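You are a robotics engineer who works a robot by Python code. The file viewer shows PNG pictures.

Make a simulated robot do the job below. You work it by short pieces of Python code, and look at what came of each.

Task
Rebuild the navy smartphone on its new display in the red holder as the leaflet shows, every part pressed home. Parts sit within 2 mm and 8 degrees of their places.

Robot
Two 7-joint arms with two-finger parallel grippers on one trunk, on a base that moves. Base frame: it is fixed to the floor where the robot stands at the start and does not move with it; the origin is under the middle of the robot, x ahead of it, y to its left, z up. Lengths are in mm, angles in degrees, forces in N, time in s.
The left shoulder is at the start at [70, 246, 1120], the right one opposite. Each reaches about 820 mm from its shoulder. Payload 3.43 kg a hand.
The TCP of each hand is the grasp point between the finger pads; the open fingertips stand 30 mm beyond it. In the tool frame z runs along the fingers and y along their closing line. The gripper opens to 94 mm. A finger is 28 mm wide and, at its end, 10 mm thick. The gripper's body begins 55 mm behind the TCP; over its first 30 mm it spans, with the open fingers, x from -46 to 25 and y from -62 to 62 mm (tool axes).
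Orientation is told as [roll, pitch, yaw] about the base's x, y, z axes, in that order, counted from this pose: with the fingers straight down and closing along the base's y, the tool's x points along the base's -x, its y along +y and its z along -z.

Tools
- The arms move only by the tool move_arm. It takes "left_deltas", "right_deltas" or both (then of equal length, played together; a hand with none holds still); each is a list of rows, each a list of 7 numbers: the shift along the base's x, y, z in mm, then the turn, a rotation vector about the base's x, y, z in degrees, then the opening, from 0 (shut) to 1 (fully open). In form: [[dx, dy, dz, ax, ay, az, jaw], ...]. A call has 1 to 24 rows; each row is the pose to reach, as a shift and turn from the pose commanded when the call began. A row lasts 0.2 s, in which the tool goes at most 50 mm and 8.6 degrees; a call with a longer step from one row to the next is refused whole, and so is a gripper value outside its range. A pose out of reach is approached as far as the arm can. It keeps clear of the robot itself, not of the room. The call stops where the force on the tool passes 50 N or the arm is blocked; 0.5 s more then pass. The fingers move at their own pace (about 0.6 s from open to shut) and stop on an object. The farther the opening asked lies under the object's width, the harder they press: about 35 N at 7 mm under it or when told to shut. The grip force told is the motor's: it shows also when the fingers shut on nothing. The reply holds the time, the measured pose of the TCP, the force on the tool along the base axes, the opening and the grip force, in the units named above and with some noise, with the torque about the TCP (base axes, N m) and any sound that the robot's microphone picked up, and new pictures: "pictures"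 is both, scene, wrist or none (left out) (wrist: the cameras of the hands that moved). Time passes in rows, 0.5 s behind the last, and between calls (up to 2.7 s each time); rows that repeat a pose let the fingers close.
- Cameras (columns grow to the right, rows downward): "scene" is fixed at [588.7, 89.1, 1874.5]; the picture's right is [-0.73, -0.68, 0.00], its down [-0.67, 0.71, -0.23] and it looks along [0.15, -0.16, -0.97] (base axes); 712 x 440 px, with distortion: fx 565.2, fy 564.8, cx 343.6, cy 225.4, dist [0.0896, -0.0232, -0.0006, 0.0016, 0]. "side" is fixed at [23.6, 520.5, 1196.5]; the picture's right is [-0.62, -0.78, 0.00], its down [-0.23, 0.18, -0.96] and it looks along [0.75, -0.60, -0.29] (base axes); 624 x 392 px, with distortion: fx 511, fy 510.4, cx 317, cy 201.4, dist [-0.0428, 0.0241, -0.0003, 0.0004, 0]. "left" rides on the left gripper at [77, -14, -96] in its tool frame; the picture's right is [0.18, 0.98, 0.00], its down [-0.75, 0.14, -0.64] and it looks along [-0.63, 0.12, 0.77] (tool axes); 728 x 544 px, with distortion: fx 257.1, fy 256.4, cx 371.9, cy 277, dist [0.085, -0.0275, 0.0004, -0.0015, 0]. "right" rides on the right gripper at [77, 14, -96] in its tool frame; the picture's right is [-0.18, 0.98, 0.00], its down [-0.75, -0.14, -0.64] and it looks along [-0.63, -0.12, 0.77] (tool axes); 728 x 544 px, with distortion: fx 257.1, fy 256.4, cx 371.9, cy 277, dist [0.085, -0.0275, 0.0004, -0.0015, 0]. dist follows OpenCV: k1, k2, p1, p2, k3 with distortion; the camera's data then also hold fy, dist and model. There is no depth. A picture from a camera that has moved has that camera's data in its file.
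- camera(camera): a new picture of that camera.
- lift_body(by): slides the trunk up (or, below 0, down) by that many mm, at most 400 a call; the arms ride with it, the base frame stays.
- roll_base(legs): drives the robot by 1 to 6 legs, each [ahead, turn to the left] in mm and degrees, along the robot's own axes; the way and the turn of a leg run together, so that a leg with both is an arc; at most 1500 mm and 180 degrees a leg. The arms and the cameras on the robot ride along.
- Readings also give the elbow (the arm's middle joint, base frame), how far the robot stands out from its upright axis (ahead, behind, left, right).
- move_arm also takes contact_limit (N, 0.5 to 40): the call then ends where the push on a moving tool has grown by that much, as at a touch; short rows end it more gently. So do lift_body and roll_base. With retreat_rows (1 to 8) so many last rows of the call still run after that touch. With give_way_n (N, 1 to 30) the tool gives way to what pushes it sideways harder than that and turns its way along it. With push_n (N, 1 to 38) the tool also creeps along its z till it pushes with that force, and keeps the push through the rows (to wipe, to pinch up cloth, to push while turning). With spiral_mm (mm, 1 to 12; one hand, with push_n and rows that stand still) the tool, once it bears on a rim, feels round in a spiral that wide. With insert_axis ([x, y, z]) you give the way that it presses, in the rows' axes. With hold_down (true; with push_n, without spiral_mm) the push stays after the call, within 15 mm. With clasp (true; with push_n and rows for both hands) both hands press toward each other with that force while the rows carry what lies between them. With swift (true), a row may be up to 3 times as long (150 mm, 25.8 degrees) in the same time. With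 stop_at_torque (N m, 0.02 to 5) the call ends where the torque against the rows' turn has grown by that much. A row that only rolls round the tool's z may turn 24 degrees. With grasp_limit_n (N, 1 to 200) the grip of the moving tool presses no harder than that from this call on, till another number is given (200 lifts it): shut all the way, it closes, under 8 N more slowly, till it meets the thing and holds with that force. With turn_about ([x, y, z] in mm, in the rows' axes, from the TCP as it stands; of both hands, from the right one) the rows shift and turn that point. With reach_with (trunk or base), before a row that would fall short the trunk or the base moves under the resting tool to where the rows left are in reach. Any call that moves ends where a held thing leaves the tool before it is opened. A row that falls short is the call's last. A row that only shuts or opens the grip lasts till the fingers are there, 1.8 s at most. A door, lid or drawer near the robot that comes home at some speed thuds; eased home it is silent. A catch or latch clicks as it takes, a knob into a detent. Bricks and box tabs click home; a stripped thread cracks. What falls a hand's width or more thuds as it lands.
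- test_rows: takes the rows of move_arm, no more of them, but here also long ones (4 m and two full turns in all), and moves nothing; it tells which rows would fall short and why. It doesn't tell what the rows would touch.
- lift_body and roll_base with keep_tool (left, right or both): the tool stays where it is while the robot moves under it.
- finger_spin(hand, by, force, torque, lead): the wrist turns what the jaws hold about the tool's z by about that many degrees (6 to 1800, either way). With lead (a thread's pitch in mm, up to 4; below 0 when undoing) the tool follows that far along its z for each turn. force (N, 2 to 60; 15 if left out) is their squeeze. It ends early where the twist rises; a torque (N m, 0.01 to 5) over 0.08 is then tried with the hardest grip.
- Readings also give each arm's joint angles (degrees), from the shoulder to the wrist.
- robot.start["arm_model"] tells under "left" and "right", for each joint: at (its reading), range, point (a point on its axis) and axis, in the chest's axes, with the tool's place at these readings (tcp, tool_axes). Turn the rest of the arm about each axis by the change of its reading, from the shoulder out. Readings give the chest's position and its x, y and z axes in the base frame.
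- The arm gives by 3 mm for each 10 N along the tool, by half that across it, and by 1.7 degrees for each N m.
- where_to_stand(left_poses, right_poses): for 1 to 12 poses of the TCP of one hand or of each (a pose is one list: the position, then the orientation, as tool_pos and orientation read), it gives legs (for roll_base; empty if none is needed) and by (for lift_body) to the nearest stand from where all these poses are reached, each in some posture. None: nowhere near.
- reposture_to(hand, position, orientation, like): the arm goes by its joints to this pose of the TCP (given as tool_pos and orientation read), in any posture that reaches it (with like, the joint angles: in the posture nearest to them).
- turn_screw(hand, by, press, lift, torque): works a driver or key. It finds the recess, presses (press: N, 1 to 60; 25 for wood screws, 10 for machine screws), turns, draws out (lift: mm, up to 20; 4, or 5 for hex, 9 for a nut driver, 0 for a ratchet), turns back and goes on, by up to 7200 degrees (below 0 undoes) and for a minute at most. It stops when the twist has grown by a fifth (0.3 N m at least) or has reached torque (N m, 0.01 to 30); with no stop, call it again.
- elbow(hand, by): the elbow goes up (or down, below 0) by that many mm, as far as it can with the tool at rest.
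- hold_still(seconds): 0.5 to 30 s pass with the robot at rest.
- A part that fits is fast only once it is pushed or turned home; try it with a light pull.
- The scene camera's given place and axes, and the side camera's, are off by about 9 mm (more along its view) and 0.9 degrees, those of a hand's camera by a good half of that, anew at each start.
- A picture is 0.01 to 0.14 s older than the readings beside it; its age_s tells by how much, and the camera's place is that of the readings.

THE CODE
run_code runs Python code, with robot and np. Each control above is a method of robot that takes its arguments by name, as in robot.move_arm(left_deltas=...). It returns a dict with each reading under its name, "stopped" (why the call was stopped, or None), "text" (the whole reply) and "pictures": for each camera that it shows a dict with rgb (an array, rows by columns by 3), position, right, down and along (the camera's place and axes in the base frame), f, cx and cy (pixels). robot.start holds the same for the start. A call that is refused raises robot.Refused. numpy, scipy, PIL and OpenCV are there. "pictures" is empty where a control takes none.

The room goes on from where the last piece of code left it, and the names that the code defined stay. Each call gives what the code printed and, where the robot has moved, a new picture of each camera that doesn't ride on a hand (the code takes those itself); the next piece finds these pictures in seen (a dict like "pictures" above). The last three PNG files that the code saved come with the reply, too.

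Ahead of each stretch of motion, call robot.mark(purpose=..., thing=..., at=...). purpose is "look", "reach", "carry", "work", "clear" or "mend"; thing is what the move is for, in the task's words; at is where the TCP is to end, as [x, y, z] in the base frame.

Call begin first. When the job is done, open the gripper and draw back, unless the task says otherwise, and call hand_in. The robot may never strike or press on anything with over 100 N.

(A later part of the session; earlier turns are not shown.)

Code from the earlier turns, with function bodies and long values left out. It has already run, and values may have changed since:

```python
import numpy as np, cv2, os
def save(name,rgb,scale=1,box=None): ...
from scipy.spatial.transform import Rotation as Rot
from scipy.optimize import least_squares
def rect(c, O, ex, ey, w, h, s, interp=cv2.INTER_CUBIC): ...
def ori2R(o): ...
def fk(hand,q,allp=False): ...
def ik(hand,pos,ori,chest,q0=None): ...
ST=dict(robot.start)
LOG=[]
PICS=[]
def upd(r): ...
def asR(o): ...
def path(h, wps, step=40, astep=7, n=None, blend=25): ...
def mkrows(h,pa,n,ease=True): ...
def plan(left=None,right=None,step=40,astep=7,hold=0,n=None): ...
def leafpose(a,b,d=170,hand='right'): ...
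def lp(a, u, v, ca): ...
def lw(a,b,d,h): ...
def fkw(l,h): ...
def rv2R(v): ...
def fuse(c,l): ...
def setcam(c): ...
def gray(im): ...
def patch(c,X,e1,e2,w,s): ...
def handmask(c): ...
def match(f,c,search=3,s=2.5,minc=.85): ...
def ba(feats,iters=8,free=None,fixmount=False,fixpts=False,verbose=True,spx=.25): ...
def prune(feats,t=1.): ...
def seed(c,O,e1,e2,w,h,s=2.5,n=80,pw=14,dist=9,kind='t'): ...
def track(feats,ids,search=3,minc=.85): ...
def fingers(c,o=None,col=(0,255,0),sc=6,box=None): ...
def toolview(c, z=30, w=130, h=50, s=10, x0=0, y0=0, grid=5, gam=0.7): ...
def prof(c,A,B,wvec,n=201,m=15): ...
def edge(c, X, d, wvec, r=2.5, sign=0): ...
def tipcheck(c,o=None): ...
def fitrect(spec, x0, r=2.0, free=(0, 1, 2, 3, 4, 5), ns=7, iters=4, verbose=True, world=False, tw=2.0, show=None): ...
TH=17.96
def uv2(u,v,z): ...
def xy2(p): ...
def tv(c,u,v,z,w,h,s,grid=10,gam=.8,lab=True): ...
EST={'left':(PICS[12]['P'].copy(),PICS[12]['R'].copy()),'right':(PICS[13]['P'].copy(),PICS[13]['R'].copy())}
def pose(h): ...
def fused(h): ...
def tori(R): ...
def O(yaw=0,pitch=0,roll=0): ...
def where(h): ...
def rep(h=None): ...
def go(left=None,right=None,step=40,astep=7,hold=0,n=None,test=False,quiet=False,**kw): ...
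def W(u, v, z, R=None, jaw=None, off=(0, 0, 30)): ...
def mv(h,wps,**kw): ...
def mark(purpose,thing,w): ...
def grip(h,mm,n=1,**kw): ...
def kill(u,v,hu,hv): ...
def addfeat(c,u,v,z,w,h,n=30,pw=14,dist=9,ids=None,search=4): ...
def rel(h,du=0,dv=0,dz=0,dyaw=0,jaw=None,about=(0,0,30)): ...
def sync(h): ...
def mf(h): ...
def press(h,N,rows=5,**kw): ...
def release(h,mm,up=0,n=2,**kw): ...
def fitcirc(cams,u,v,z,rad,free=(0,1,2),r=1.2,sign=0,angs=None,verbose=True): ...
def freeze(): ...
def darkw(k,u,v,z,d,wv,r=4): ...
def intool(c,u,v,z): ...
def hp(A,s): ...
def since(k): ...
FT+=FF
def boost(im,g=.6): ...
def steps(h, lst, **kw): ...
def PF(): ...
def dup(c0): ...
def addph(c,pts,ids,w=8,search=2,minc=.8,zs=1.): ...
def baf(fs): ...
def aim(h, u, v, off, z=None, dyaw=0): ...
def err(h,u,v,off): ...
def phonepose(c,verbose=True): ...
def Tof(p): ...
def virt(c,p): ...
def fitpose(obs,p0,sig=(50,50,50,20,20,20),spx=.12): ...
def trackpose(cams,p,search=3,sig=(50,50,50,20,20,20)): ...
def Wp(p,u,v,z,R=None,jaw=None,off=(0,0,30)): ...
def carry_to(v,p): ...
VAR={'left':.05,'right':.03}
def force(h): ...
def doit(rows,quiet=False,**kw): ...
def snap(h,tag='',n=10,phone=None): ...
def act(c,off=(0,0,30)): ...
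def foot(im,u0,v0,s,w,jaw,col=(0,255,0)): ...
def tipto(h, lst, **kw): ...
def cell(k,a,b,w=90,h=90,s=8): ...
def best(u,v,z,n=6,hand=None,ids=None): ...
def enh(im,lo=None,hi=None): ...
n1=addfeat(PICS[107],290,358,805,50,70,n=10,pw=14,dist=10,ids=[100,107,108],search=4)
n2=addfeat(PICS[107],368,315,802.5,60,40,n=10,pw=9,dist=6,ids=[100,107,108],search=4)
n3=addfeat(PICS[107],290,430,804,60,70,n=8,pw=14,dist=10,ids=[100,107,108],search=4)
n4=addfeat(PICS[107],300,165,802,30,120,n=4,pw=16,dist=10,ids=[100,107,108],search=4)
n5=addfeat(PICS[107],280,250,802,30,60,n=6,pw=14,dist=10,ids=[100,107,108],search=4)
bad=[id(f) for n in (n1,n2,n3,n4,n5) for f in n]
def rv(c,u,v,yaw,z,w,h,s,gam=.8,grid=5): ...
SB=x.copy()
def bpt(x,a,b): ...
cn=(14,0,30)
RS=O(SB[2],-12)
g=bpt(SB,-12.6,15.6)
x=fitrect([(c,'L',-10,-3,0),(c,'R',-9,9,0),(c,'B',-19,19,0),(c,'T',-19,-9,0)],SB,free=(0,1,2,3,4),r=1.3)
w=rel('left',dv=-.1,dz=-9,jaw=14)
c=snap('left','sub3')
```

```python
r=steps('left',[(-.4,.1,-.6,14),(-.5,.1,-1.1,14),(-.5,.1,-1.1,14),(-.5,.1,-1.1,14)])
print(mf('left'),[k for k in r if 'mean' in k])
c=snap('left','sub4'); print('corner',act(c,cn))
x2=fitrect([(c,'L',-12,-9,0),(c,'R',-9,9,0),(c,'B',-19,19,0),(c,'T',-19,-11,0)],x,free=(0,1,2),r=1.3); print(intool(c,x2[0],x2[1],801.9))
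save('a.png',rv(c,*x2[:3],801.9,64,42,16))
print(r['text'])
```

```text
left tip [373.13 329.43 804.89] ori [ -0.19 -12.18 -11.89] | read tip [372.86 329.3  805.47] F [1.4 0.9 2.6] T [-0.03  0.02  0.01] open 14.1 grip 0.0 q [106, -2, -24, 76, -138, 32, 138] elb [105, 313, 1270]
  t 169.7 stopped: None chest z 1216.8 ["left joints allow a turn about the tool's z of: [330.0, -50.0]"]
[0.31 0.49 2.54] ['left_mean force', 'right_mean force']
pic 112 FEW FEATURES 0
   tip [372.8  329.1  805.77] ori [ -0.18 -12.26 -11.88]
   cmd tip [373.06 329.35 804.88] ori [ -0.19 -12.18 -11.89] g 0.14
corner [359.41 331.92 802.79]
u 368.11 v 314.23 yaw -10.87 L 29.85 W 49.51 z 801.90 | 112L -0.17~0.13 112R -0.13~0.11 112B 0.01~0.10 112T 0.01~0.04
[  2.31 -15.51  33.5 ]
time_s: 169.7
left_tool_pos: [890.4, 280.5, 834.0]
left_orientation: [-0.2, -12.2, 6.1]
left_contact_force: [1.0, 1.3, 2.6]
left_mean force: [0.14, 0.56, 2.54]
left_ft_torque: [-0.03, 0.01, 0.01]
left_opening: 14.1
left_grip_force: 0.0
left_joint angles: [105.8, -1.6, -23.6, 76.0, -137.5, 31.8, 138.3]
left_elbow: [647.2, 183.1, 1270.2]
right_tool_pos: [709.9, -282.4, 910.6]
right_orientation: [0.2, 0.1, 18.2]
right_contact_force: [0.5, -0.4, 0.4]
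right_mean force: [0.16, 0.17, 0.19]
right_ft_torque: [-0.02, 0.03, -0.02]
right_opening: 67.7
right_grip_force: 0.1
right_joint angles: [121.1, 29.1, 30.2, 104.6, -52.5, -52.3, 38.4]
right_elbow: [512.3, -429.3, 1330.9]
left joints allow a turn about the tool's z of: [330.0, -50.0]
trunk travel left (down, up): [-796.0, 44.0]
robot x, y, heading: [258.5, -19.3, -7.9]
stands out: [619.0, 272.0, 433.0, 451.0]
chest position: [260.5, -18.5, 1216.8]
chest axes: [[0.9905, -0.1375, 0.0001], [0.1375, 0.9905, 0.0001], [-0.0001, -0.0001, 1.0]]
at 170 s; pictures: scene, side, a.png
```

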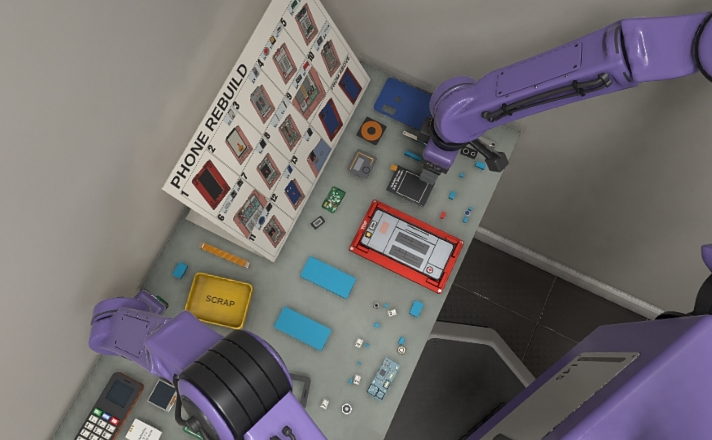

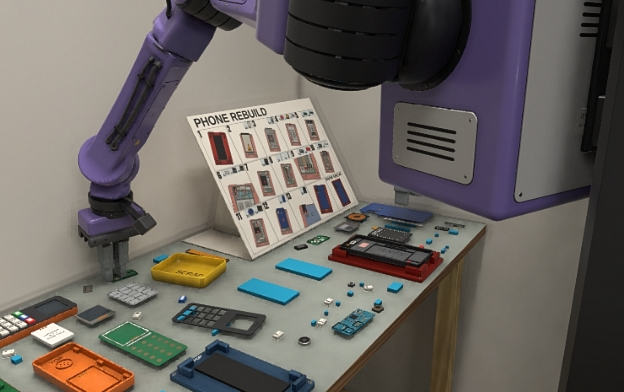

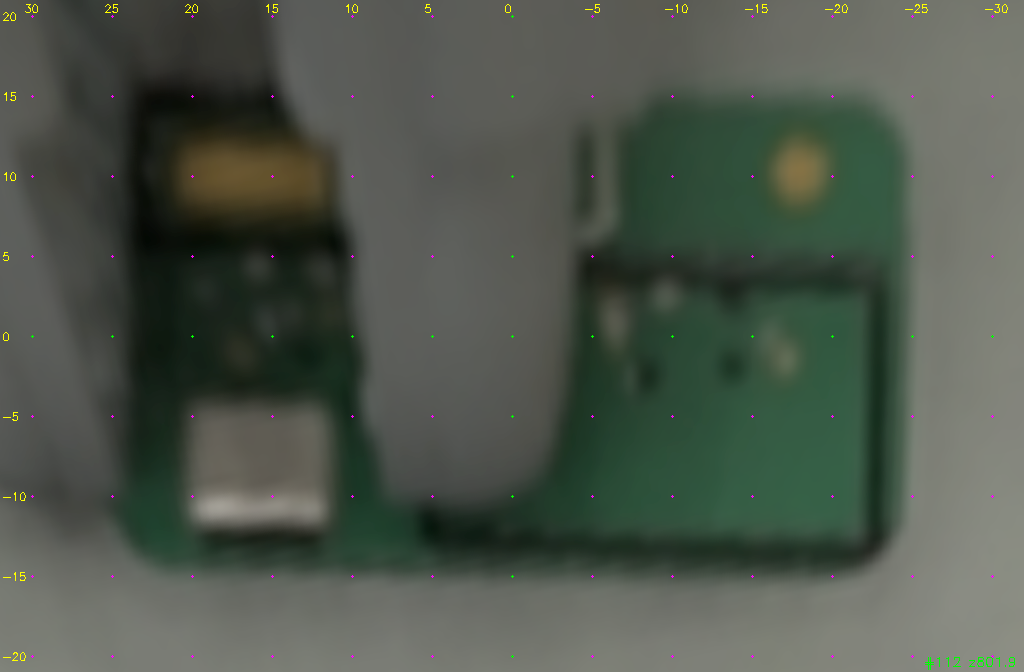

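```python
r=steps('left',[(0,0,.55,12),(0,0,.55,0),(0,0,.55,0),(0,0,.55,0),(0,0,.55,0)],grasp_limit_n=15)
print(mf('left'))
c=snap('left','sub grip'); print('corner',act(c,cn))
x2=fitrect([(c,'L',-12,-10,0),(c,'R',-9,9,0),(c,'B',-19,19,0),(c,'T',-19,-9,0)],x2,free=(0,1,2),r=1.3); print(intool(c,x2[0],x2[1],801.9))
save('a.png',rv(c,*x2[:3],801.9,64,42,16))
```

```text
left tip [372.97 329.45 805.47] ori [ -0.14 -12.15 -11.9 ] | read tip [372.1  330.43 805.99] F [0.5 0.3 0.5] T [-0.03  0.02  0.02] open 7.8 grip 25.4 q [106, -2, -24, 76, -138, 32, 139] elb [101, 308, 1270]
  t 171.3 stopped: None chest z 1216.7 ["left joints allow a turn about the tool's z of: [330.0, -50.0]"]
[-0.17  0.3   0.96]
pic 113 FEW FEATURES 0
   tip [372.25 330.29 805.8 ] ori [  0.2  -11.92 -11.99]
   cmd tip [372.66 329.8  805.62] ori [ -0.04 -12.08 -11.93] g 0.45
corner [358.85 333.14 802.91]
u 368.18 v 315.91 yaw -11.39 L 29.85 W 49.51 z 801.90 | 113L -0.01~0.23 113R -0.03~0.15 113B 0.05~0.06 113T 0.05~0.07
[  1.78 -14.92  33.56]
at 171 s; pictures: scene, side, a.png
```

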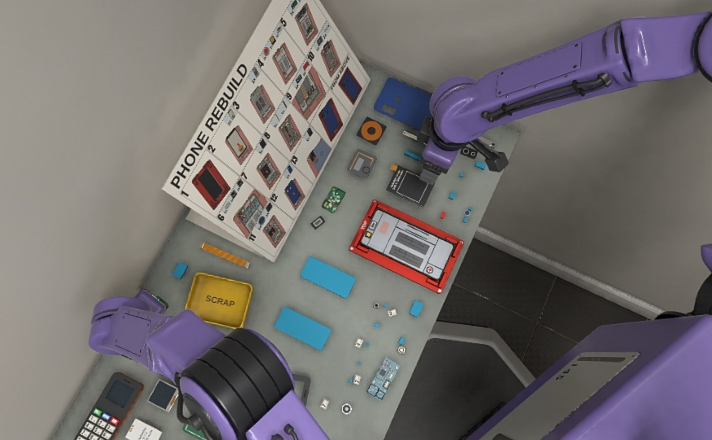

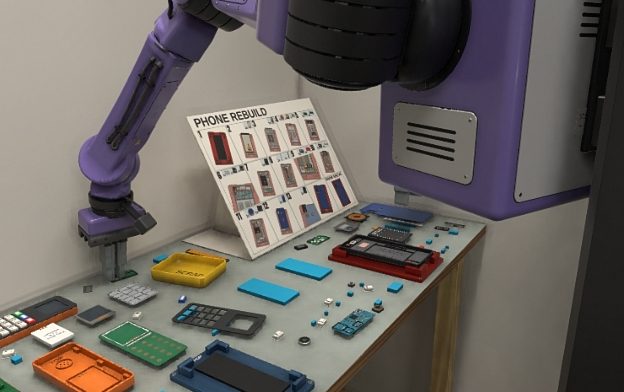

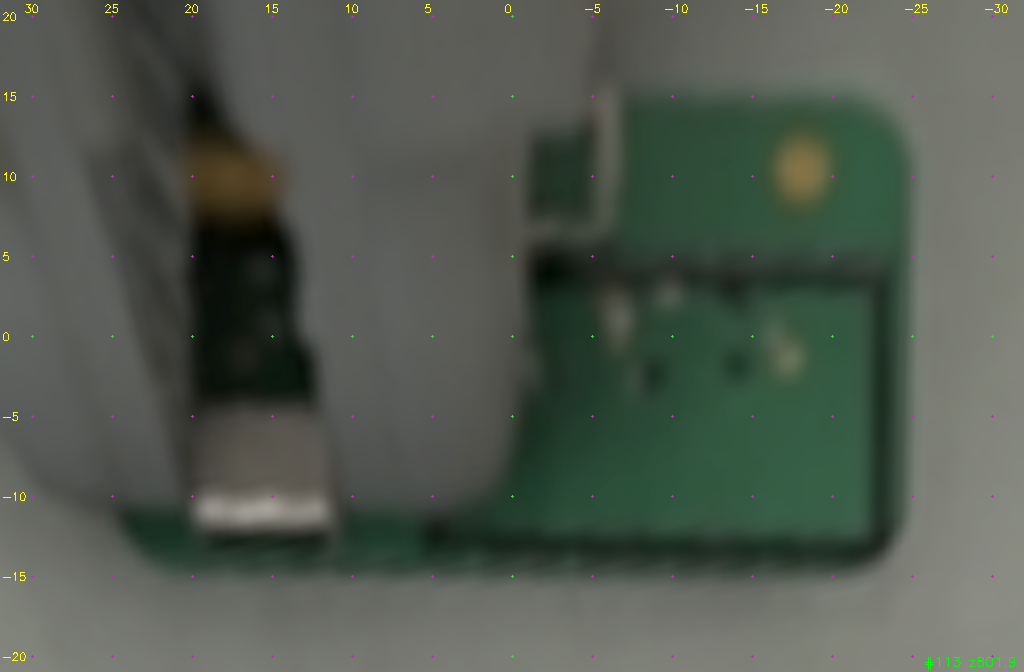

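```python
def held(c,cref):
    cref=PICS[cref] if isinstance(cref,(int,np.integer)) else cref
    v=dict(cref); v['rgb']=c['rgb']; v['id']=c['id']
    for k in list(v):
        if k not in ('rgb','id','position','right','down','along','P','R','p0','R0','d','sig') and k in c: v[k]=c[k]
    return v
SBg=x2.copy(); cSB=c
offS=intool(c,x2[0],x2[1],801.9); RrelS=c['R'].T@rv2R([0,0,TH+x2[2]])
TS=(-64.4,-11.2)
RSp=rv2R([0,0,TH])@RrelS.T
mark('carry','sub-board',W(*TS,820,RSp,off=offS))
r=mv('left',[rel('left',dz=5),rel('left',du=-6,dz=14)],n=3)
c=snap('left','sub lifted'); h=held(c,cSB)
x3=fitrect([(h,'R',-9,9,0),(h,'B',-19,19,0),(h,'T',-19,-9,0)],SBg,free=(0,1,2),r=1.3)
save('a.png',np.vstack([rv(h,*SBg[:3],801.9,64,42,12),rv(cSB,*SBg[:3],801.9,64,42,12)]))
print(list(c.keys()))
```

```text
left tip [366.66 329.82 819.62] ori [ -0.01 -12.07 -11.93] | read tip [366.64 330.02 819.55] F [ 0.7  0.7 -0.6] T [-0.02  0.03 -0.01] open 7.8 grip 25.7 q [109, -3, -24, 80, -137, 32, 138] elb [99, 307, 1284]
  t 172.4 stopped: None chest z 1216.8 ["left joints allow a turn about the tool's z of: [330.0, -50.0]"]
pic 114 FEW FEATURES 0
   tip [366.47 330.08 819.54] ori [  0.21 -12.02 -12.01]
   cmd tip [366.6  329.9  819.59] ori [  0.05 -12.06 -11.96] g 0.33
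u 369.57 v 315.79 yaw -15.47 L 29.85 W 49.51 z 801.90 | 114R -0.03~0.25 114B -0.34~0.36 114T -0.23~0.20
['position', 'right', 'down', 'along', 'f', 'cx', 'cy', 'fy', 'dist', 'model', 'age_s', 'rgb', 'hand', 'tag', 'open', 'id', 'raw', 'p0', 'R0', 'd', 'sig', 'P', 'R', 'mask', 'phone']
at 172 s; pictures: scene, side, a.png
```

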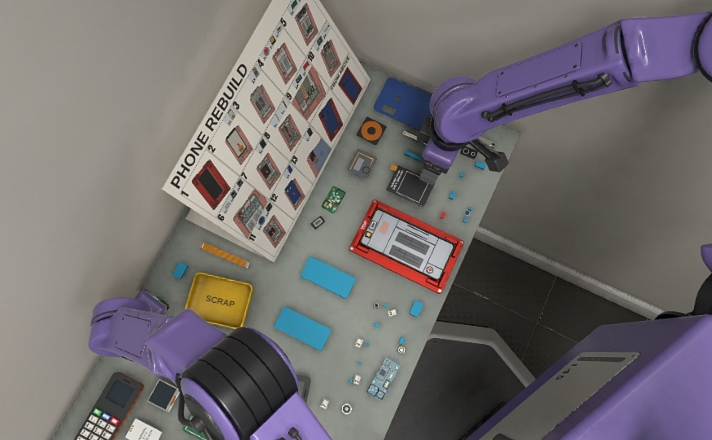

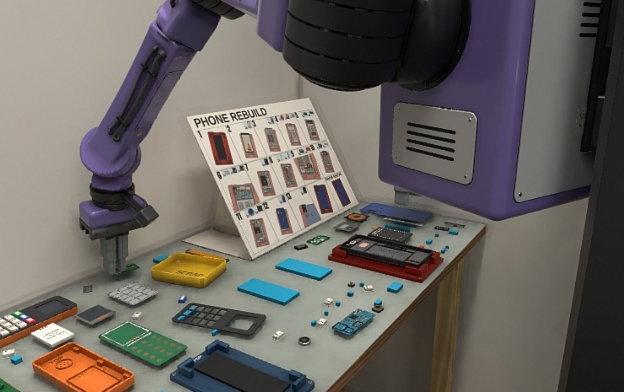

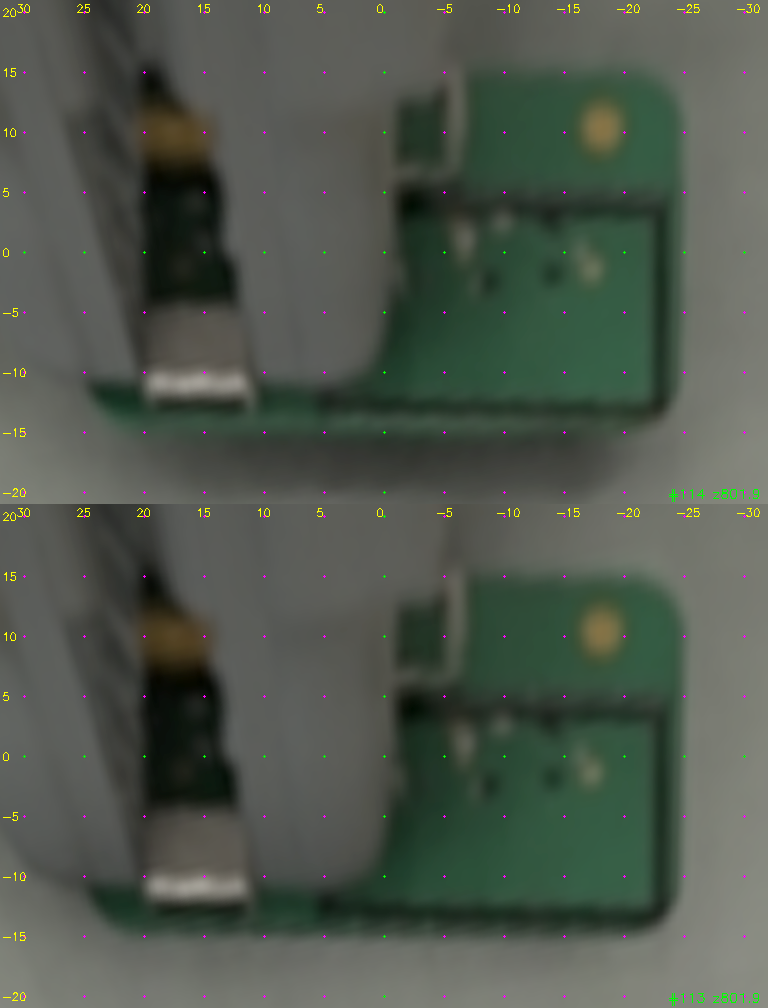

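```python
print(best(-70,-20,820,14))
save('a.png',cell(9,85,17,90,90,12))
save('b.png',np.hstack([tv(PICS[k],-62,0,819,90,56,8,grid=5) for k in (109,)]))
```

```text
[(121, 20, 'left', [355, 99], 'display down'), (121, 21, 'left', [355, 100], 'display pressed'), (122, 22, 'left', [355, 100], 'display pull'), (128, 29, 'left', [356, 92], 'frame pressed'), (128, 68, 'left', [373, 55], 'phone gripped'), (129, 71, 'left', [357, 94], 'phone down'), (130, 28, 'left', [356, 92], 'frame down'), (135, 18, 'left', [358, 93], 'display over holder'), (140, 69, 'left', [358, 94], 'phone over nest'), (141, 26, 'left', [356, 93], 'frame over holder'), (141, 39, 'right', [398, 160], 'motor down'), (141, 40, 'right', [398, 160], 'motor pressed'), (141, 42, 'right', [400, 163], 'motor pressed 2'), (142, 44, 'right', [397, 162], 'motor regrip')]
at 172 s; pictures: a.png, b.png
```

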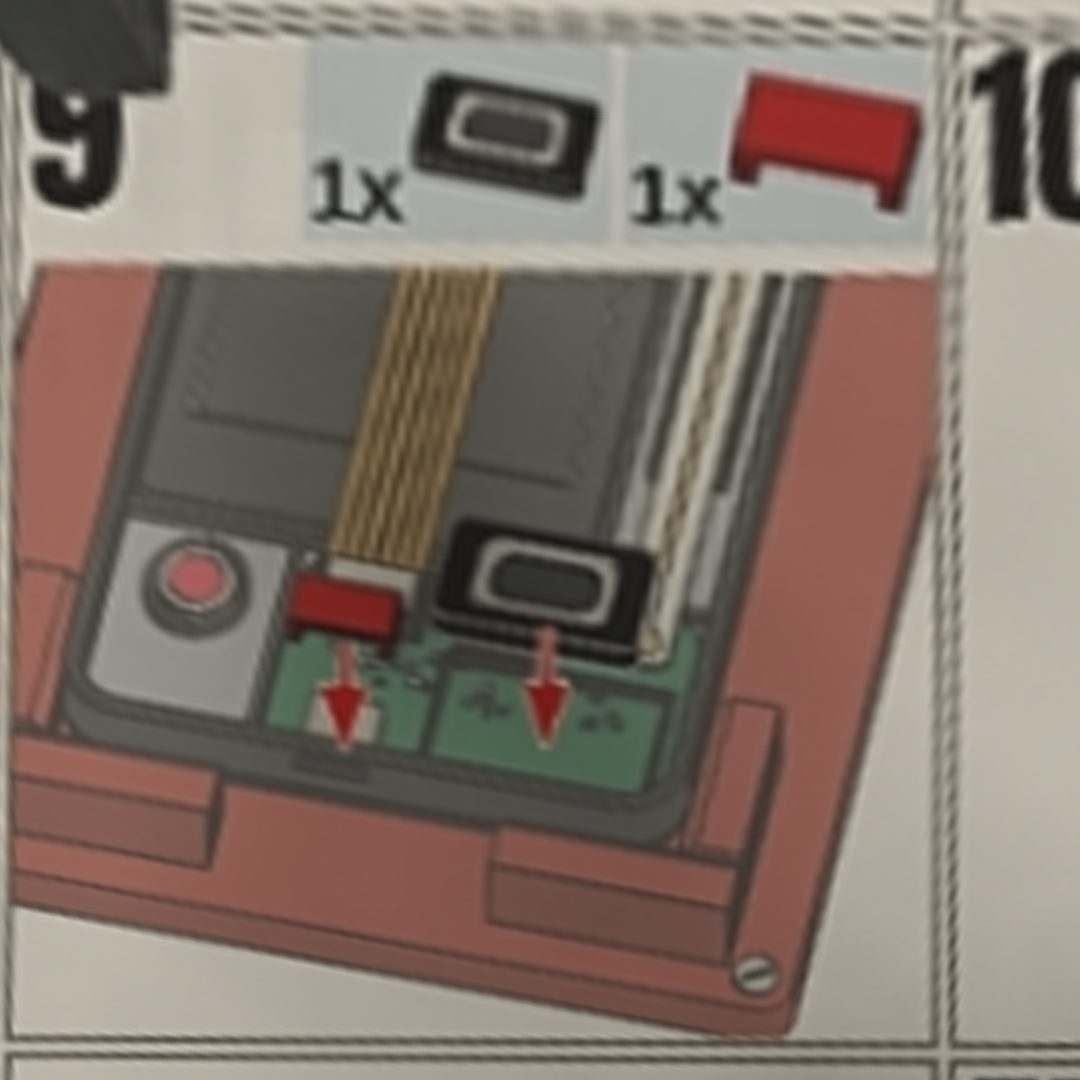

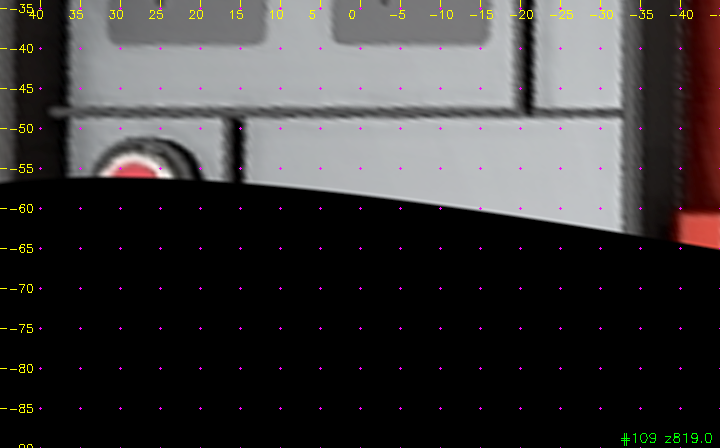

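```python
print(tori(RSp))
wl=[W(325,312,852,O(-10,-12),off=offS),W(140,225,866,O(-6,-12),off=offS),W(-30,50,862,RSp,off=offS),W(TS[0]+1,TS[1],838,RSp,off=offS)]
go(left=wl,test=True)
r=go(left=wl,step=36)
c=snap('left','sub over bay'); h=held(c,cSB)
print('board',act(c,offS), tori(c['R']))
save('a.png',np.vstack([rv(h,*SBg[:3],801.9,64,42,12),rv(cSB,*SBg[:3],801.9,64,42,12)]))
save('b.png',tv(c,-60,0,821,100,70,12,grid=5))
```

```text
[  0.2  -11.92  -0.6 ]
{'left_deltas': 17} left hand would fall short: row 8, 9, 10, 11, 12, 13, 14, 15, 16, 17 (row 8: the arm would meet the robot's body; short by 17.0 mm and 0.0 degrees; another posture of the arm reaches the last pose; with reach_with the robot looks for a place from which the rows are in reach)
  !! pose off by [206.96 235.41  27.62]
left tip [144.67 238.49 869.52] ori [ -0.09 -11.9   -4.99] | read tip [144.66 238.34 869.52] F [-0.1  0.3 -0.3] T [0.02 0.   0.01] open 7.8 grip 26.2 q [138, -18, 4, 125, -110, 4, 143] elb [-9, 263, 1403]
  t 174.7 stopped: None chest z 1217.0 ["left hand out of reach, approached as far as the arm can: row 9 (row 9: the arm would meet the robot's body; short by 31.0 mm and 1.0 degrees)", "left joints allow a turn about the tool's z of: [360.0, 0.0]"]
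pic 115 left sub over bay table feat 37 med 0.13 d [-0.51  0.48 -0.68] [0.02 0.03 0.01] vs est [-0.49  0.73 -0.9 ]
   tip [144.17 239.08 868.62] ori [ -0.13 -11.88  -6.08]
   cmd tip [144.23 239.1  868.71] ori [ -0.1  -11.89  -5.31] g 0.90
board [141.57 224.34 864.8 ] [ -0.13 -11.88  -6.08]
at 175 s; pictures: scene, side, a.png, b.png
```

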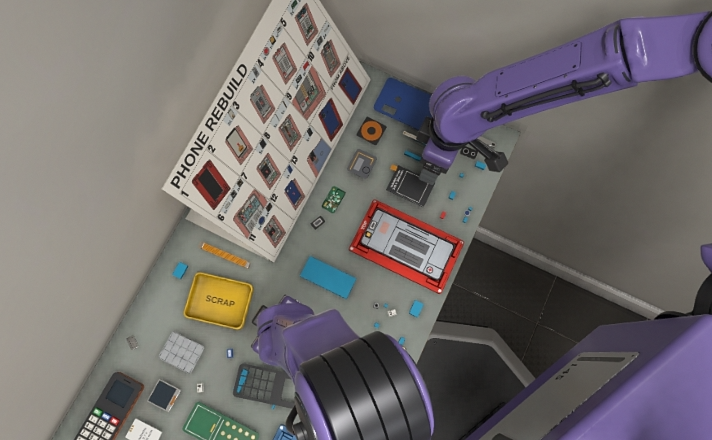

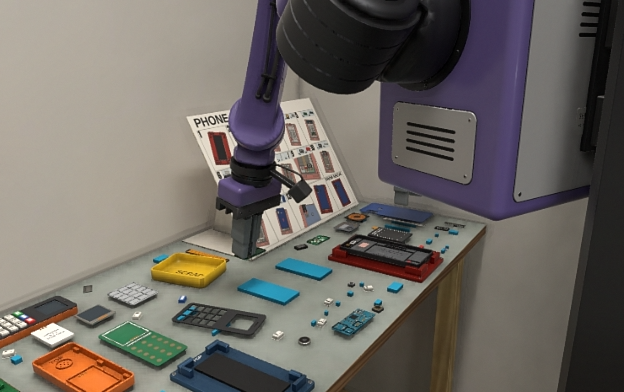

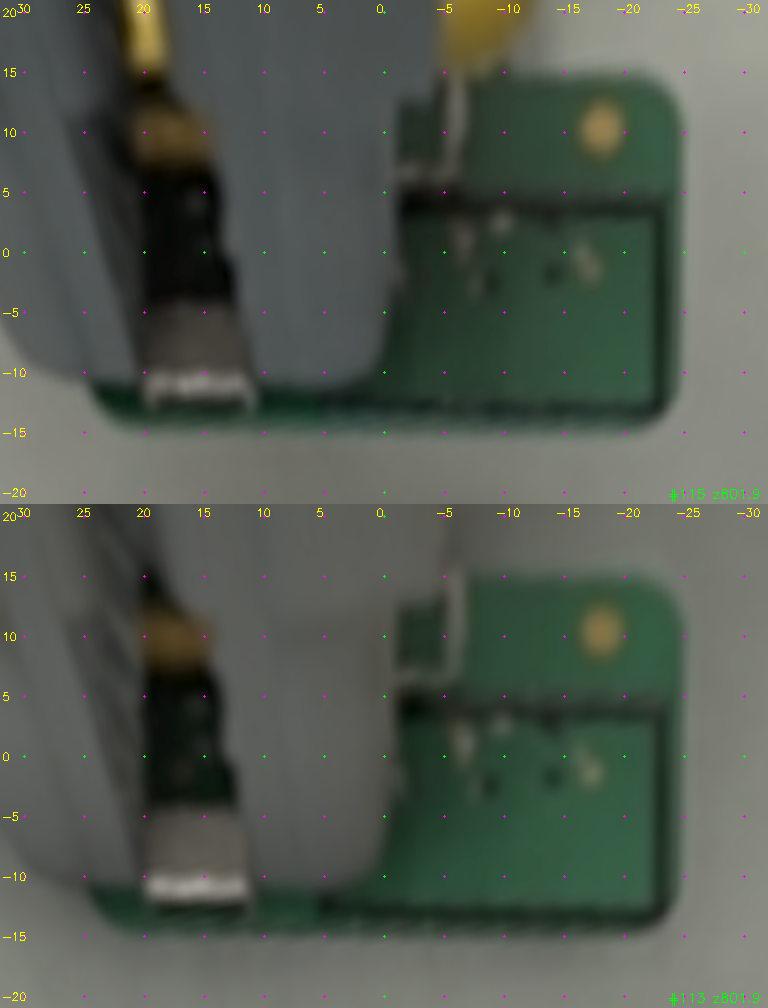

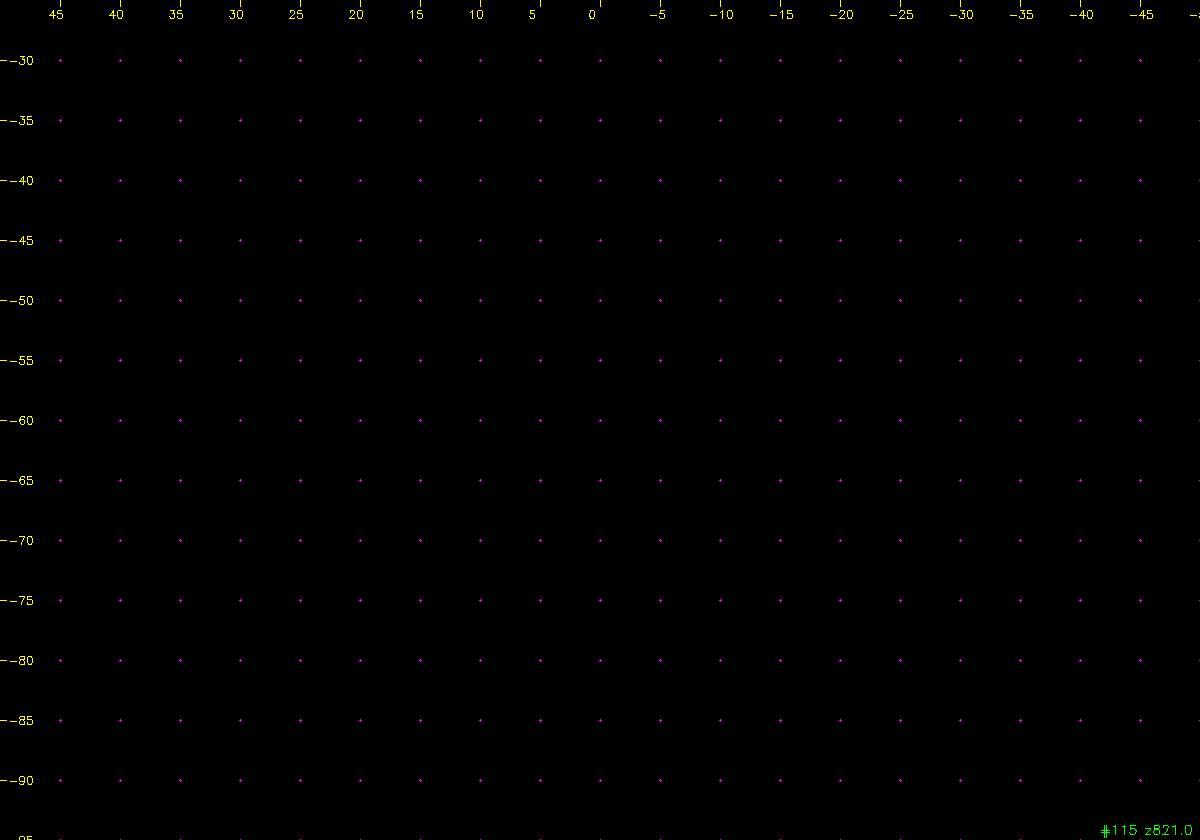

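```python
last=None
for i,l in enumerate(LOG):
    if 'left_joint angles' in l:
        q=np.round(l['left_joint angles']).astype(int); p=xy2(np.array(l['left_tool_pos'])).round(0)
        if last is None or np.abs(q-last).max()>8: print(i,p,np.round(l['left_orientation']),q,xy2(np.array(l['left_elbow'])).round(0)); last=q
print([ (j['range']) for j in robot.start['arm_model']['left']['joints']] if 'joints' in robot.start['arm_model']['left'] else robot.start['arm_model']['left'])
```

```text
0 [  26.  206. 1092.] [ -0. -60.  25.] [146  -5  39  95 -72 -71 134] [-267.  454. 1346.]
3 [246.  44. 983.] [  0. -60.  17.] [137 -11  33  98 -83 -67 148] [   4.  279. 1309.]
4 [206.  58. 917.] [ -0. -60.  17.] [130 -12  34 104 -90 -76 164] [  22.  264. 1280.]
5 [ 98. 122. 951.] [-0.  0. 17.] [129  26  53 112 -40 -75 113] [  90.  429. 1276.]
6 [107. 121. 865.] [ 0.  0. 18.] [119  22  48 108 -52 -65 113] [ 111.  399. 1241.]
9 [ -0.   0. 853.] [ 0. -0. 18.] [114  -4  56  95 -47 -65 127] [  64.  274. 1223.]
15 [106. 225. 872.] [-0.  0. 18.] [129  41  38 126 -60 -64 111] [  96.  506. 1248.]
18 [ -0.   1. 859.] [ 0.  0. 18.] [115  -3  57  96 -46 -66 127] [  68.  277. 1224.]
23 [-21. 235. 867.] [-0.  0. 18.] [119  15  30 137 -98 -40 152] [ 102.  373. 1336.]
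43 [ 64.  16. 863.] [ 0. -0. 18.] [102  -2  48  86 -54 -59 117] [  88.  276. 1262.]
58 [  3.  16. 866.] [ 0. -3. 33.] [111 -13  44  93 -52 -51 140] [  47.  241. 1296.]
61 [ -1.  -2. 858.] [ 0. -0. 18.] [105 -11  47  88 -53 -54 125] [  58.  244. 1270.]
64 [ 71.  15. 876.] [-0.  0. 18.] [105  -2  47  86 -51 -58 115] [  86.  277. 1273.]
73 [ 89. 267. 904.] [-90.   0.  18.] [  49   80   74  112 -161   56   87] [  16.  660. 1158.]
83 [ 90. 178. 906.] [-90.  -0.  18.] [  51   68   76  112 -147   44   84] [  48.  619. 1122.]
88 [251. 301. 936.] [ 0. -0. 18.] [ 129  -16  -21  103 -147   45  155] [  24.  266. 1370.]
94 [327. 332. 877.] [  0. -17.   7.] [ 120    1  -16   95 -133   17  135] [  91.  327. 1342.]
95 [367. 332. 842.] [ -0. -12.   6.] [ 107   -2  -24   77 -138   32  138] [ 101.  312. 1274.]
100 [137. 239. 899.] [ -0. -12.  12.] [ 138  -18    4  125 -110    4  143] [  -9.  263. 1403.]
{'at': [154.14, -0.24, 11.07, 86.67, 17.94, -80.35, 34.85], 'range': [[-66.0, 170.0], [-23.0, 147.0], [-147.0, 147.0], [2.0, 144.0], [-164.0, 164.0], [-164.0, 164.0], [-172.0, 172.0]], 'point': [[69.8, 177.1, 0.1], [69.8, 246.3, 0.1], [107.7, 246.0, 78.2], [222.3, 239.5, 247.9], [330.7, 219.1, 235.1], [536.9, 175.5, 149.7], [536.9, 175.5, 94.7]], 'axis': [[0.0, -1.0, 0.0001], [-0.8999, 0.0, 0.436], [-0.436, 0.0041, -0.8999], [0.1746, 0.9814, -0.0801], [-0.9067, 0.192, 0.3756], [-0.4949, -0.7106, 0.5001], [-0.0003, 0.0001, 1.0]], 'slides': [False, False, False, False, False, False, False], 'tcp': [537.0, 175.4, -40.3], 'tool_axes': [[-1.0, -0.0001, -0.0003], [-0.0001, 1.0, -0.0001], [0.0003, -0.0001, -1.0]]}
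at 175 s; pictures: none, as the robot has not moved
```

```python
def fkq(h,q):
    l=dict(ST); l[h+'_joint angles']=list(q); return fkw(l,h)
def ik(h,w,like):
    rng=np.array(robot.start['arm_model'][h]['range']); like=np.array(like,float)
    def f(q):
        p,R=fkq(h,q); return np.r_[p-w[0],np.degrees(Rot.from_matrix(R@w[1].T).as_rotvec())*3,(q-like)*.02]
    s=least_squares(f,np.clip(like,rng[:,0]+1,rng[:,1]-1),bounds=(rng[:,0],rng[:,1])); return s.x,np.abs(s.fun[:6]).max()
def simj(h,q1,off=(0,0,30)):
    q0=np.array(ST[h+'_joint angles'])
    for t in np.linspace(0,1,9):
        p,R=fkq(h,q0+(q1-q0)*t); print('  %.2f'%t,xy2(p+R@np.array(off)).round(0),np.round(tori(R)))
def ok(left=None,right=None,**kw):
    rows=plan(left,right,kw.get('step',40),kw.get('astep',7),0,kw.get('n')); t=robot.test_rows(**rows)['text']
    if 'every row' not in t: print('TEST:',t); return False
    return True
wt=W(TS[0]+10,TS[1]+8,880,RSp,off=offS)
for like in ([114,-4,56,95,-47,-65,127],[120,0,45,115,-75,-45,140]):
    q1,e=ik('left',wt,like); print(q1.round(0),e); simj('left',q1,offS)
print(robot.where_to_stand(left_poses=[np.r_[W(*TS,820,RSp,off=offS)[0],tori(RSp)+[0,0,TH]].tolist()]))
```

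```text
[120. -19.  53. 102. -58. -59. 148.] 0.006575852209915638
  0.00 [142. 224. 866.] [ -0. -12.  -6.]
  0.12 [134. 185. 856.] [ -1. -14.  -7.]
  0.25 [120. 147. 849.] [ -2. -16.  -7.]
  0.38 [100. 113. 845.] [ -2. -18.  -6.]
  0.50 [ 76.  81. 844.] [ -3. -18.  -5.]
  0.62 [ 47.  54. 847.] [ -3. -18.  -4.]
  0.75 [ 15.  31. 854.] [ -2. -17.  -2.]
  0.88 [-19.  12. 865.] [ -1. -15.  -1.]
  1.00 [-54.  -3. 880.] [  0. -12.  -1.]
[120. -18.  53. 102. -59. -59. 148.] 0.007223663380695417
  0.00 [142. 224. 866.] [ -0. -12.  -6.]
  0.12 [134. 185. 856.] [ -1. -14.  -7.]
  0.25 [120. 147. 848.] [ -2. -16.  -7.]
  0.38 [100. 113. 844.] [ -2. -18.  -6.]
  0.50 [ 76.  81. 844.] [ -3. -18.  -5.]
  0.62 [ 47.  54. 847.] [ -3. -18.  -4.]
  0.75 [ 15.  31. 854.] [ -2. -17.  -2.]
  0.88 [-19.  12. 865.] [ -1. -15.  -1.]
  1.00 [-54.  -3. 880.] [  0. -12.  -1.]
{'stopped': None, 'text': 'legs: []\nby: 0.0', 'legs': [], 'by': 0.0, 'pictures': {}}
at 175 s; pictures: scene, side
```

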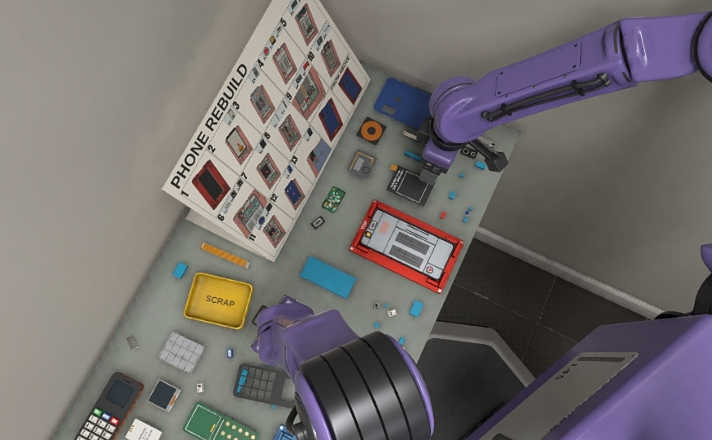

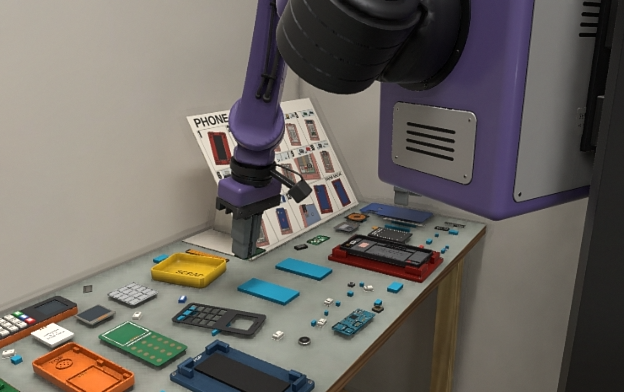

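```python
def repo(h,w,like):
    ori=(tori(w[1])+[0,0,TH]).tolist(); assert np.abs(ori2R(ori)-w[1]).max()<2e-3
    r=upd(robot.reposture_to(hand=h,position=np.round(w[0],2).tolist(),orientation=ori,like=[float(a) for a in like]))
    EST[h]=fused(h); VAR[h]=1.; rep(h); return r
wt=W(TS[0]+12,TS[1]+8,885,RSp,off=offS)
q1,e=ik('left',wt,[128,-8,68,104,-46,-72,145]); print(q1.round(0),e); simj('left',q1,offS)
mark('carry','sub-board',wt)
r=repo('left',wt,q1)
c=snap('left','sub high over bay'); h=held(c,cSB)
print('board',act(c,offS), tori(c['R']))
save('a.png',np.vstack([rv(h,*SBg[:3],801.9,64,42,12),rv(cSB,*SBg[:3],801.9,64,42,12)]))
save('b.png',tv(c,-60,0,821,100,70,12,grid=5))
```

```text
[118. -16.  55. 102. -60. -63. 149.] 0.003295359558757219
  0.00 [142. 224. 866.] [ -0. -12.  -6.]
  0.12 [133. 185. 854.] [ -1. -14.  -7.]
  0.25 [117. 147. 846.] [ -2. -16.  -7.]
  0.38 [ 97. 113. 842.] [ -2. -17.  -6.]
  0.50 [ 72.  81. 842.] [ -3. -18.  -5.]
  0.62 [ 43.  54. 847.] [ -3. -17.  -4.]
  0.75 [ 13.  31. 855.] [ -2. -16.  -2.]
  0.88 [-20.  12. 868.] [ -1. -14.  -1.]
  1.00 [-52.  -3. 885.] [  0. -12.  -1.]
Traceback (most recent call last):
  File "code110", line 8, in <module>
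    r=repo('left',wt,q1)
  File "code110", line 3, in repo
    r=upd(robot.reposture_to(hand=h,position=np.round(w[0],2).tolist(),orientation=ori,like=[float(a) for a in like]))
          ~~~~~~~~~~~~~~~~~~^^^^^^^^^^^^^^^^^^^^^^^^^^^^^^^^^^^^^^^^^^^^^^^^^^^^^^^^^^^^^^^^^^^^^^^^^^^^^^^^^^^^^^^^^
Refused: it found no way there; nothing moved
at 175 s; pictures: scene, side
```

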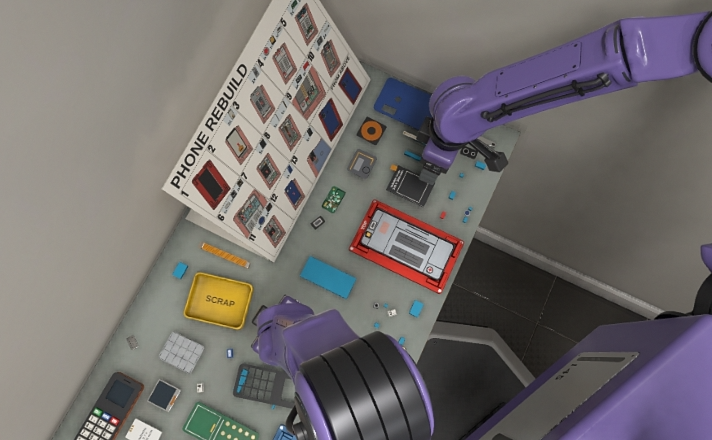

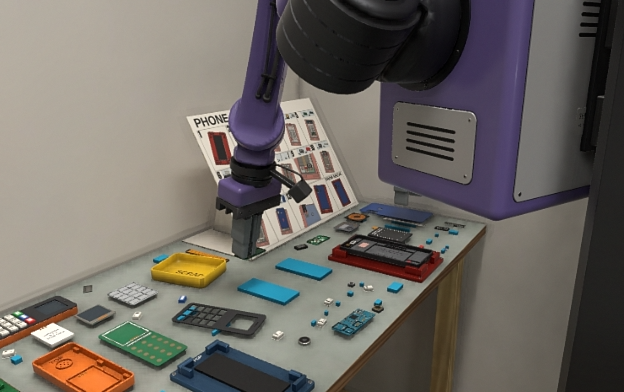

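```python
AM=robot.start['arm_model']
def elbowpos(h,q):
    m=AM[h]; X=np.array(m['point'][3],float)
    for i in (2,1,0):
        a=np.array(m['axis'][i],float); a/=np.linalg.norm(a); p=np.array(m['point'][i]); X=p+Rot.from_rotvec(a*np.radians(q[i]-m['at'][i])).apply(X-p)
    return np.array(ST['chest axes']).T@X+np.array(ST['chest position'])
def family(h,w,q0,j3s):
    rng=np.array(AM[h]['range']); q=np.array(q0,float)
    for j3 in j3s:
        def f(q):
            p,R=fkq(h,q); return np.r_[p-w[0],np.degrees(Rot.from_matrix(R@w[1].T).as_rotvec())*3,(q[2]-j3)]
        s=least_squares(f,np.clip(q,rng[:,0]+1,rng[:,1]-1),bounds=(rng[:,0]-30,rng[:,1]+30)); q=s.x
        print(q.round(0),xy2(elbowpos(h,q)).round(0),'%.2f'%np.abs(s.fun).max())
print('at target'); family('left',W(*TS,820,RSp,off=offS),[114,-4,56,95,-47,-65,127],range(40,101,10))
print('here'); family('left',pose('left'),ST['left_joint angles'],range(0,81,10))
```

```text
at target
[128. -40.  40.  95. -42. -36. 133.] [ -79.  173. 1327.] 0.00
[106. -21.  50.  95. -68. -62. 153.] [  22.  207. 1272.] 0.00
[ 91. -11.  60.  95. -78. -81. 159.] [  62.  238. 1208.] 0.00
[ 78.  -5.  70.  95. -84. -97. 161.] [  73.  265. 1146.] 0.00
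[  65.   -1.   80.   95.  -90. -111.  162.] [  63.  287. 1089.] 0.00
[  52.   -0.   90.   95.  -96. -123.  161.] [  38.  306. 1039.] 0.00
[  39.   -1.  100.   95. -103. -134.  158.] [ -1. 319. 997.] 0.00
here
[138. -29.   0. 125. -95.  15. 130.] [ -44.  223. 1387.] 0.00
[136.  -1.  10. 125. -84. -13. 118.] [  40.  324. 1405.] 0.00
[130.  21.  20. 125. -89. -37. 121.] [  92.  418. 1371.] 0.00
[122.  36.  30. 125. -91. -54. 121.] [ 112.  478. 1324.] 0.00
[113.  45.  40. 125. -92. -65. 121.] [ 117.  514. 1282.] 0.00
[104.  51.  50. 125. -92. -74. 121.] [ 115.  536. 1248.] 0.00
[ 95.  55.  60. 125. -93. -81. 120.] [ 111.  551. 1219.] 0.00
[ 86.  58.  70. 125. -93. -87. 120.] [ 105.  561. 1193.] 0.00
[ 76.  59.  80. 125. -94. -92. 120.] [  98.  568. 1170.] 0.00
at 175 s; pictures: none, as the robot has not moved
```

```python
mark('carry','sub-board',W(TS[0]+1,TS[1],838,RSp,off=offS))
r=upd(robot.elbow(hand='left',by=-150)); EST['left']=fused('left'); VAR['left']=1.; rep('left')
wl=[W(-20,50,866,RSp,off=offS),W(TS[0]+1,TS[1],840,RSp,off=offS)]
print(ok(left=wl),ok(left=wl+[W(*TS,818,RSp,off=offS)]))
```

```text
left tip [144.36 238.67 869.22] ori [ -0.17 -11.81  -6.13] | read tip [144.36 238.67 869.22] F [ 0.6 -0.1 -0.5] T [-0.02  0.01  0.01] open 7.8 grip 25.9 q [138, -17, 4, 125, -110, 4, 143] elb [-7, 260, 1400]
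  t 175.2 stopped: None chest z 1217.0 ['left hand out of reach, approached as far as the arm can: row 1']
TEST: left hand would fall short: row 1, 2, 3, 4, 5, 6, 7, 8, 9, 10 (row 1: the arm would meet the robot's body; short by 12.0 mm and 0.0 degrees; another posture of the arm reaches the last pose; with reach_with the robot looks for a place from which the rows are in reach)
TEST: left hand would fall short: row 1, 2, 3, 4, 5, 6, 7, 8, 9, 10, 11 (row 1: the arm would meet the robot's body; short by 11.0 mm and 0.0 degrees; another posture of the arm reaches the last pose; with reach_with the robot looks for a place from which the rows are in reach)
False False
at 175 s; pictures: scene, side
```

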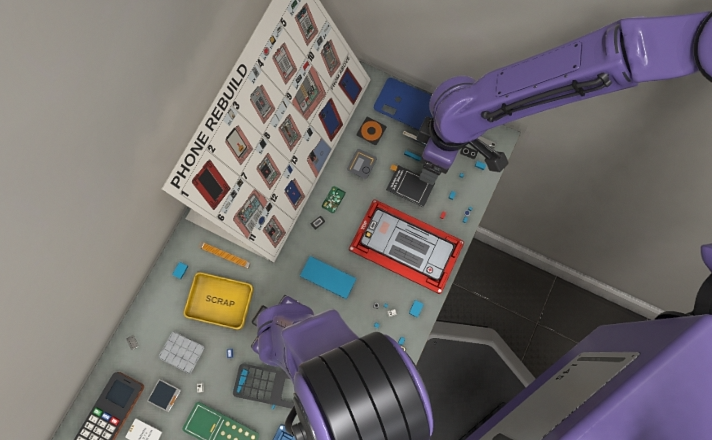

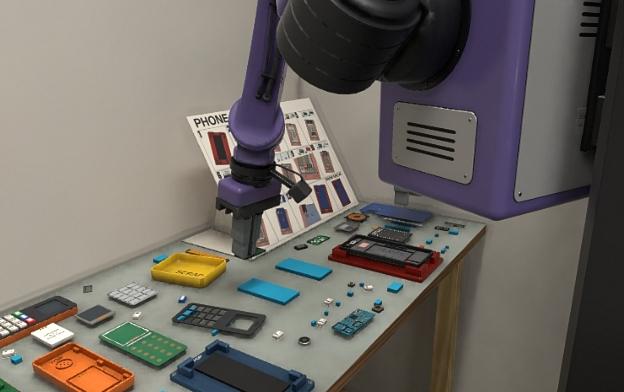

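```python
for tgt,like in (((90,150,895),[110,35,50,115,-80,-72,130]),((20,70,895),[100,15,60,108,-75,-80,145]),((-30,20,895),[95,-2,65,102,-78,-88,155])):
    wt=W(*tgt,RSp,off=offS); q1,e=ik('left',wt,like); print(q1.round(0),round(e,3)); simj('left',q1,offS)
```

```text
[111.  30.  51. 124. -81. -74. 139.] 0.002
  0.00 [142. 224. 865.] [ -0. -12.  -6.]
  0.12 [121. 206. 850.] [ -1. -11.  -7.]
  0.25 [102. 189. 841.] [ -2. -11.  -7.]
  0.38 [ 87. 173. 840.] [ -3. -11.  -6.]
  0.50 [ 77. 160. 844.] [ -3. -11.  -5.]
  0.62 [ 72. 150. 852.] [ -3. -11.  -4.]
  0.75 [ 72. 145. 864.] [ -2. -11.  -3.]
  0.88 [ 78. 144. 879.] [ -1. -12.  -2.]
  1.00 [ 90. 150. 895.] [  0. -12.  -1.]
[104.  13.  61. 116. -75. -81. 152.] 0.002
  0.00 [142. 224. 865.] [ -0. -12.  -6.]
  0.12 [116. 197. 844.] [ -1. -12.  -7.]
  0.25 [ 90. 170. 831.] [ -1. -12.  -8.]
  0.38 [ 66. 145. 827.] [ -2. -12.  -7.]
  0.50 [ 45. 123. 830.] [ -2. -12.  -7.]
  0.62 [ 29. 103. 840.] [ -2. -12.  -5.]
  0.75 [ 19.  87. 855.] [ -1. -12.  -4.]
  0.88 [ 16.  76. 874.] [ -1. -12.  -2.]
  1.00 [ 20.  70. 895.] [  0. -12.  -1.]
[ 98.   2.  67. 108. -72. -89. 158.] 0.001
  0.00 [142. 224. 865.] [ -0. -12.  -6.]
  0.12 [115. 190. 841.] [ -0. -13.  -8.]
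  0.25 [ 86. 156. 825.] [ -1. -13.  -9.]
  0.38 [ 56. 124. 818.] [ -1. -14.  -9.]
  0.50 [ 27.  95. 821.] [ -1. -14.  -8.]
  0.62 [  3.  69. 831.] [ -2. -14.  -6.]
  0.75 [-16.  48. 848.] [ -1. -14.  -4.]
  0.88 [-27.  32. 870.] [ -1. -13.  -2.]
  1.00 [-30.  20. 895.] [  0. -12.  -1.]
at 175 s; pictures: none, as the robot has not moved
```

```python
wt=W(90,150,897,RSp,off=offS); q1,e=ik('left',wt,[110,35,50,115,-80,-72,130])
r=repo('left',wt,q1)
wl=[W(-10,45,872,RSp,off=offS),W(TS[0]+1,TS[1],840,RSp,off=offS)]
print(ok(left=wl),ok(left=wl+[W(*TS,818,RSp,off=offS)]))
c=snap('left','sub on the way'); h=held(c,cSB)
save('a.png',np.vstack([rv(h,*SBg[:3],801.9,64,42,12),rv(cSB,*SBg[:3],801.9,64,42,12)]))
```

```text
Traceback (most recent call last):
  File "code114", line 2, in <module>
    r=repo('left',wt,q1)
  File "code110", line 3, in repo
    r=upd(robot.reposture_to(hand=h,position=np.round(w[0],2).tolist(),orientation=ori,like=[float(a) for a in like]))
          ~~~~~~~~~~~~~~~~~~^^^^^^^^^^^^^^^^^^^^^^^^^^^^^^^^^^^^^^^^^^^^^^^^^^^^^^^^^^^^^^^^^^^^^^^^^^^^^^^^^^^^^^^^^
Refused: it found no way there; nothing moved
at 175 s; pictures: scene, side
```

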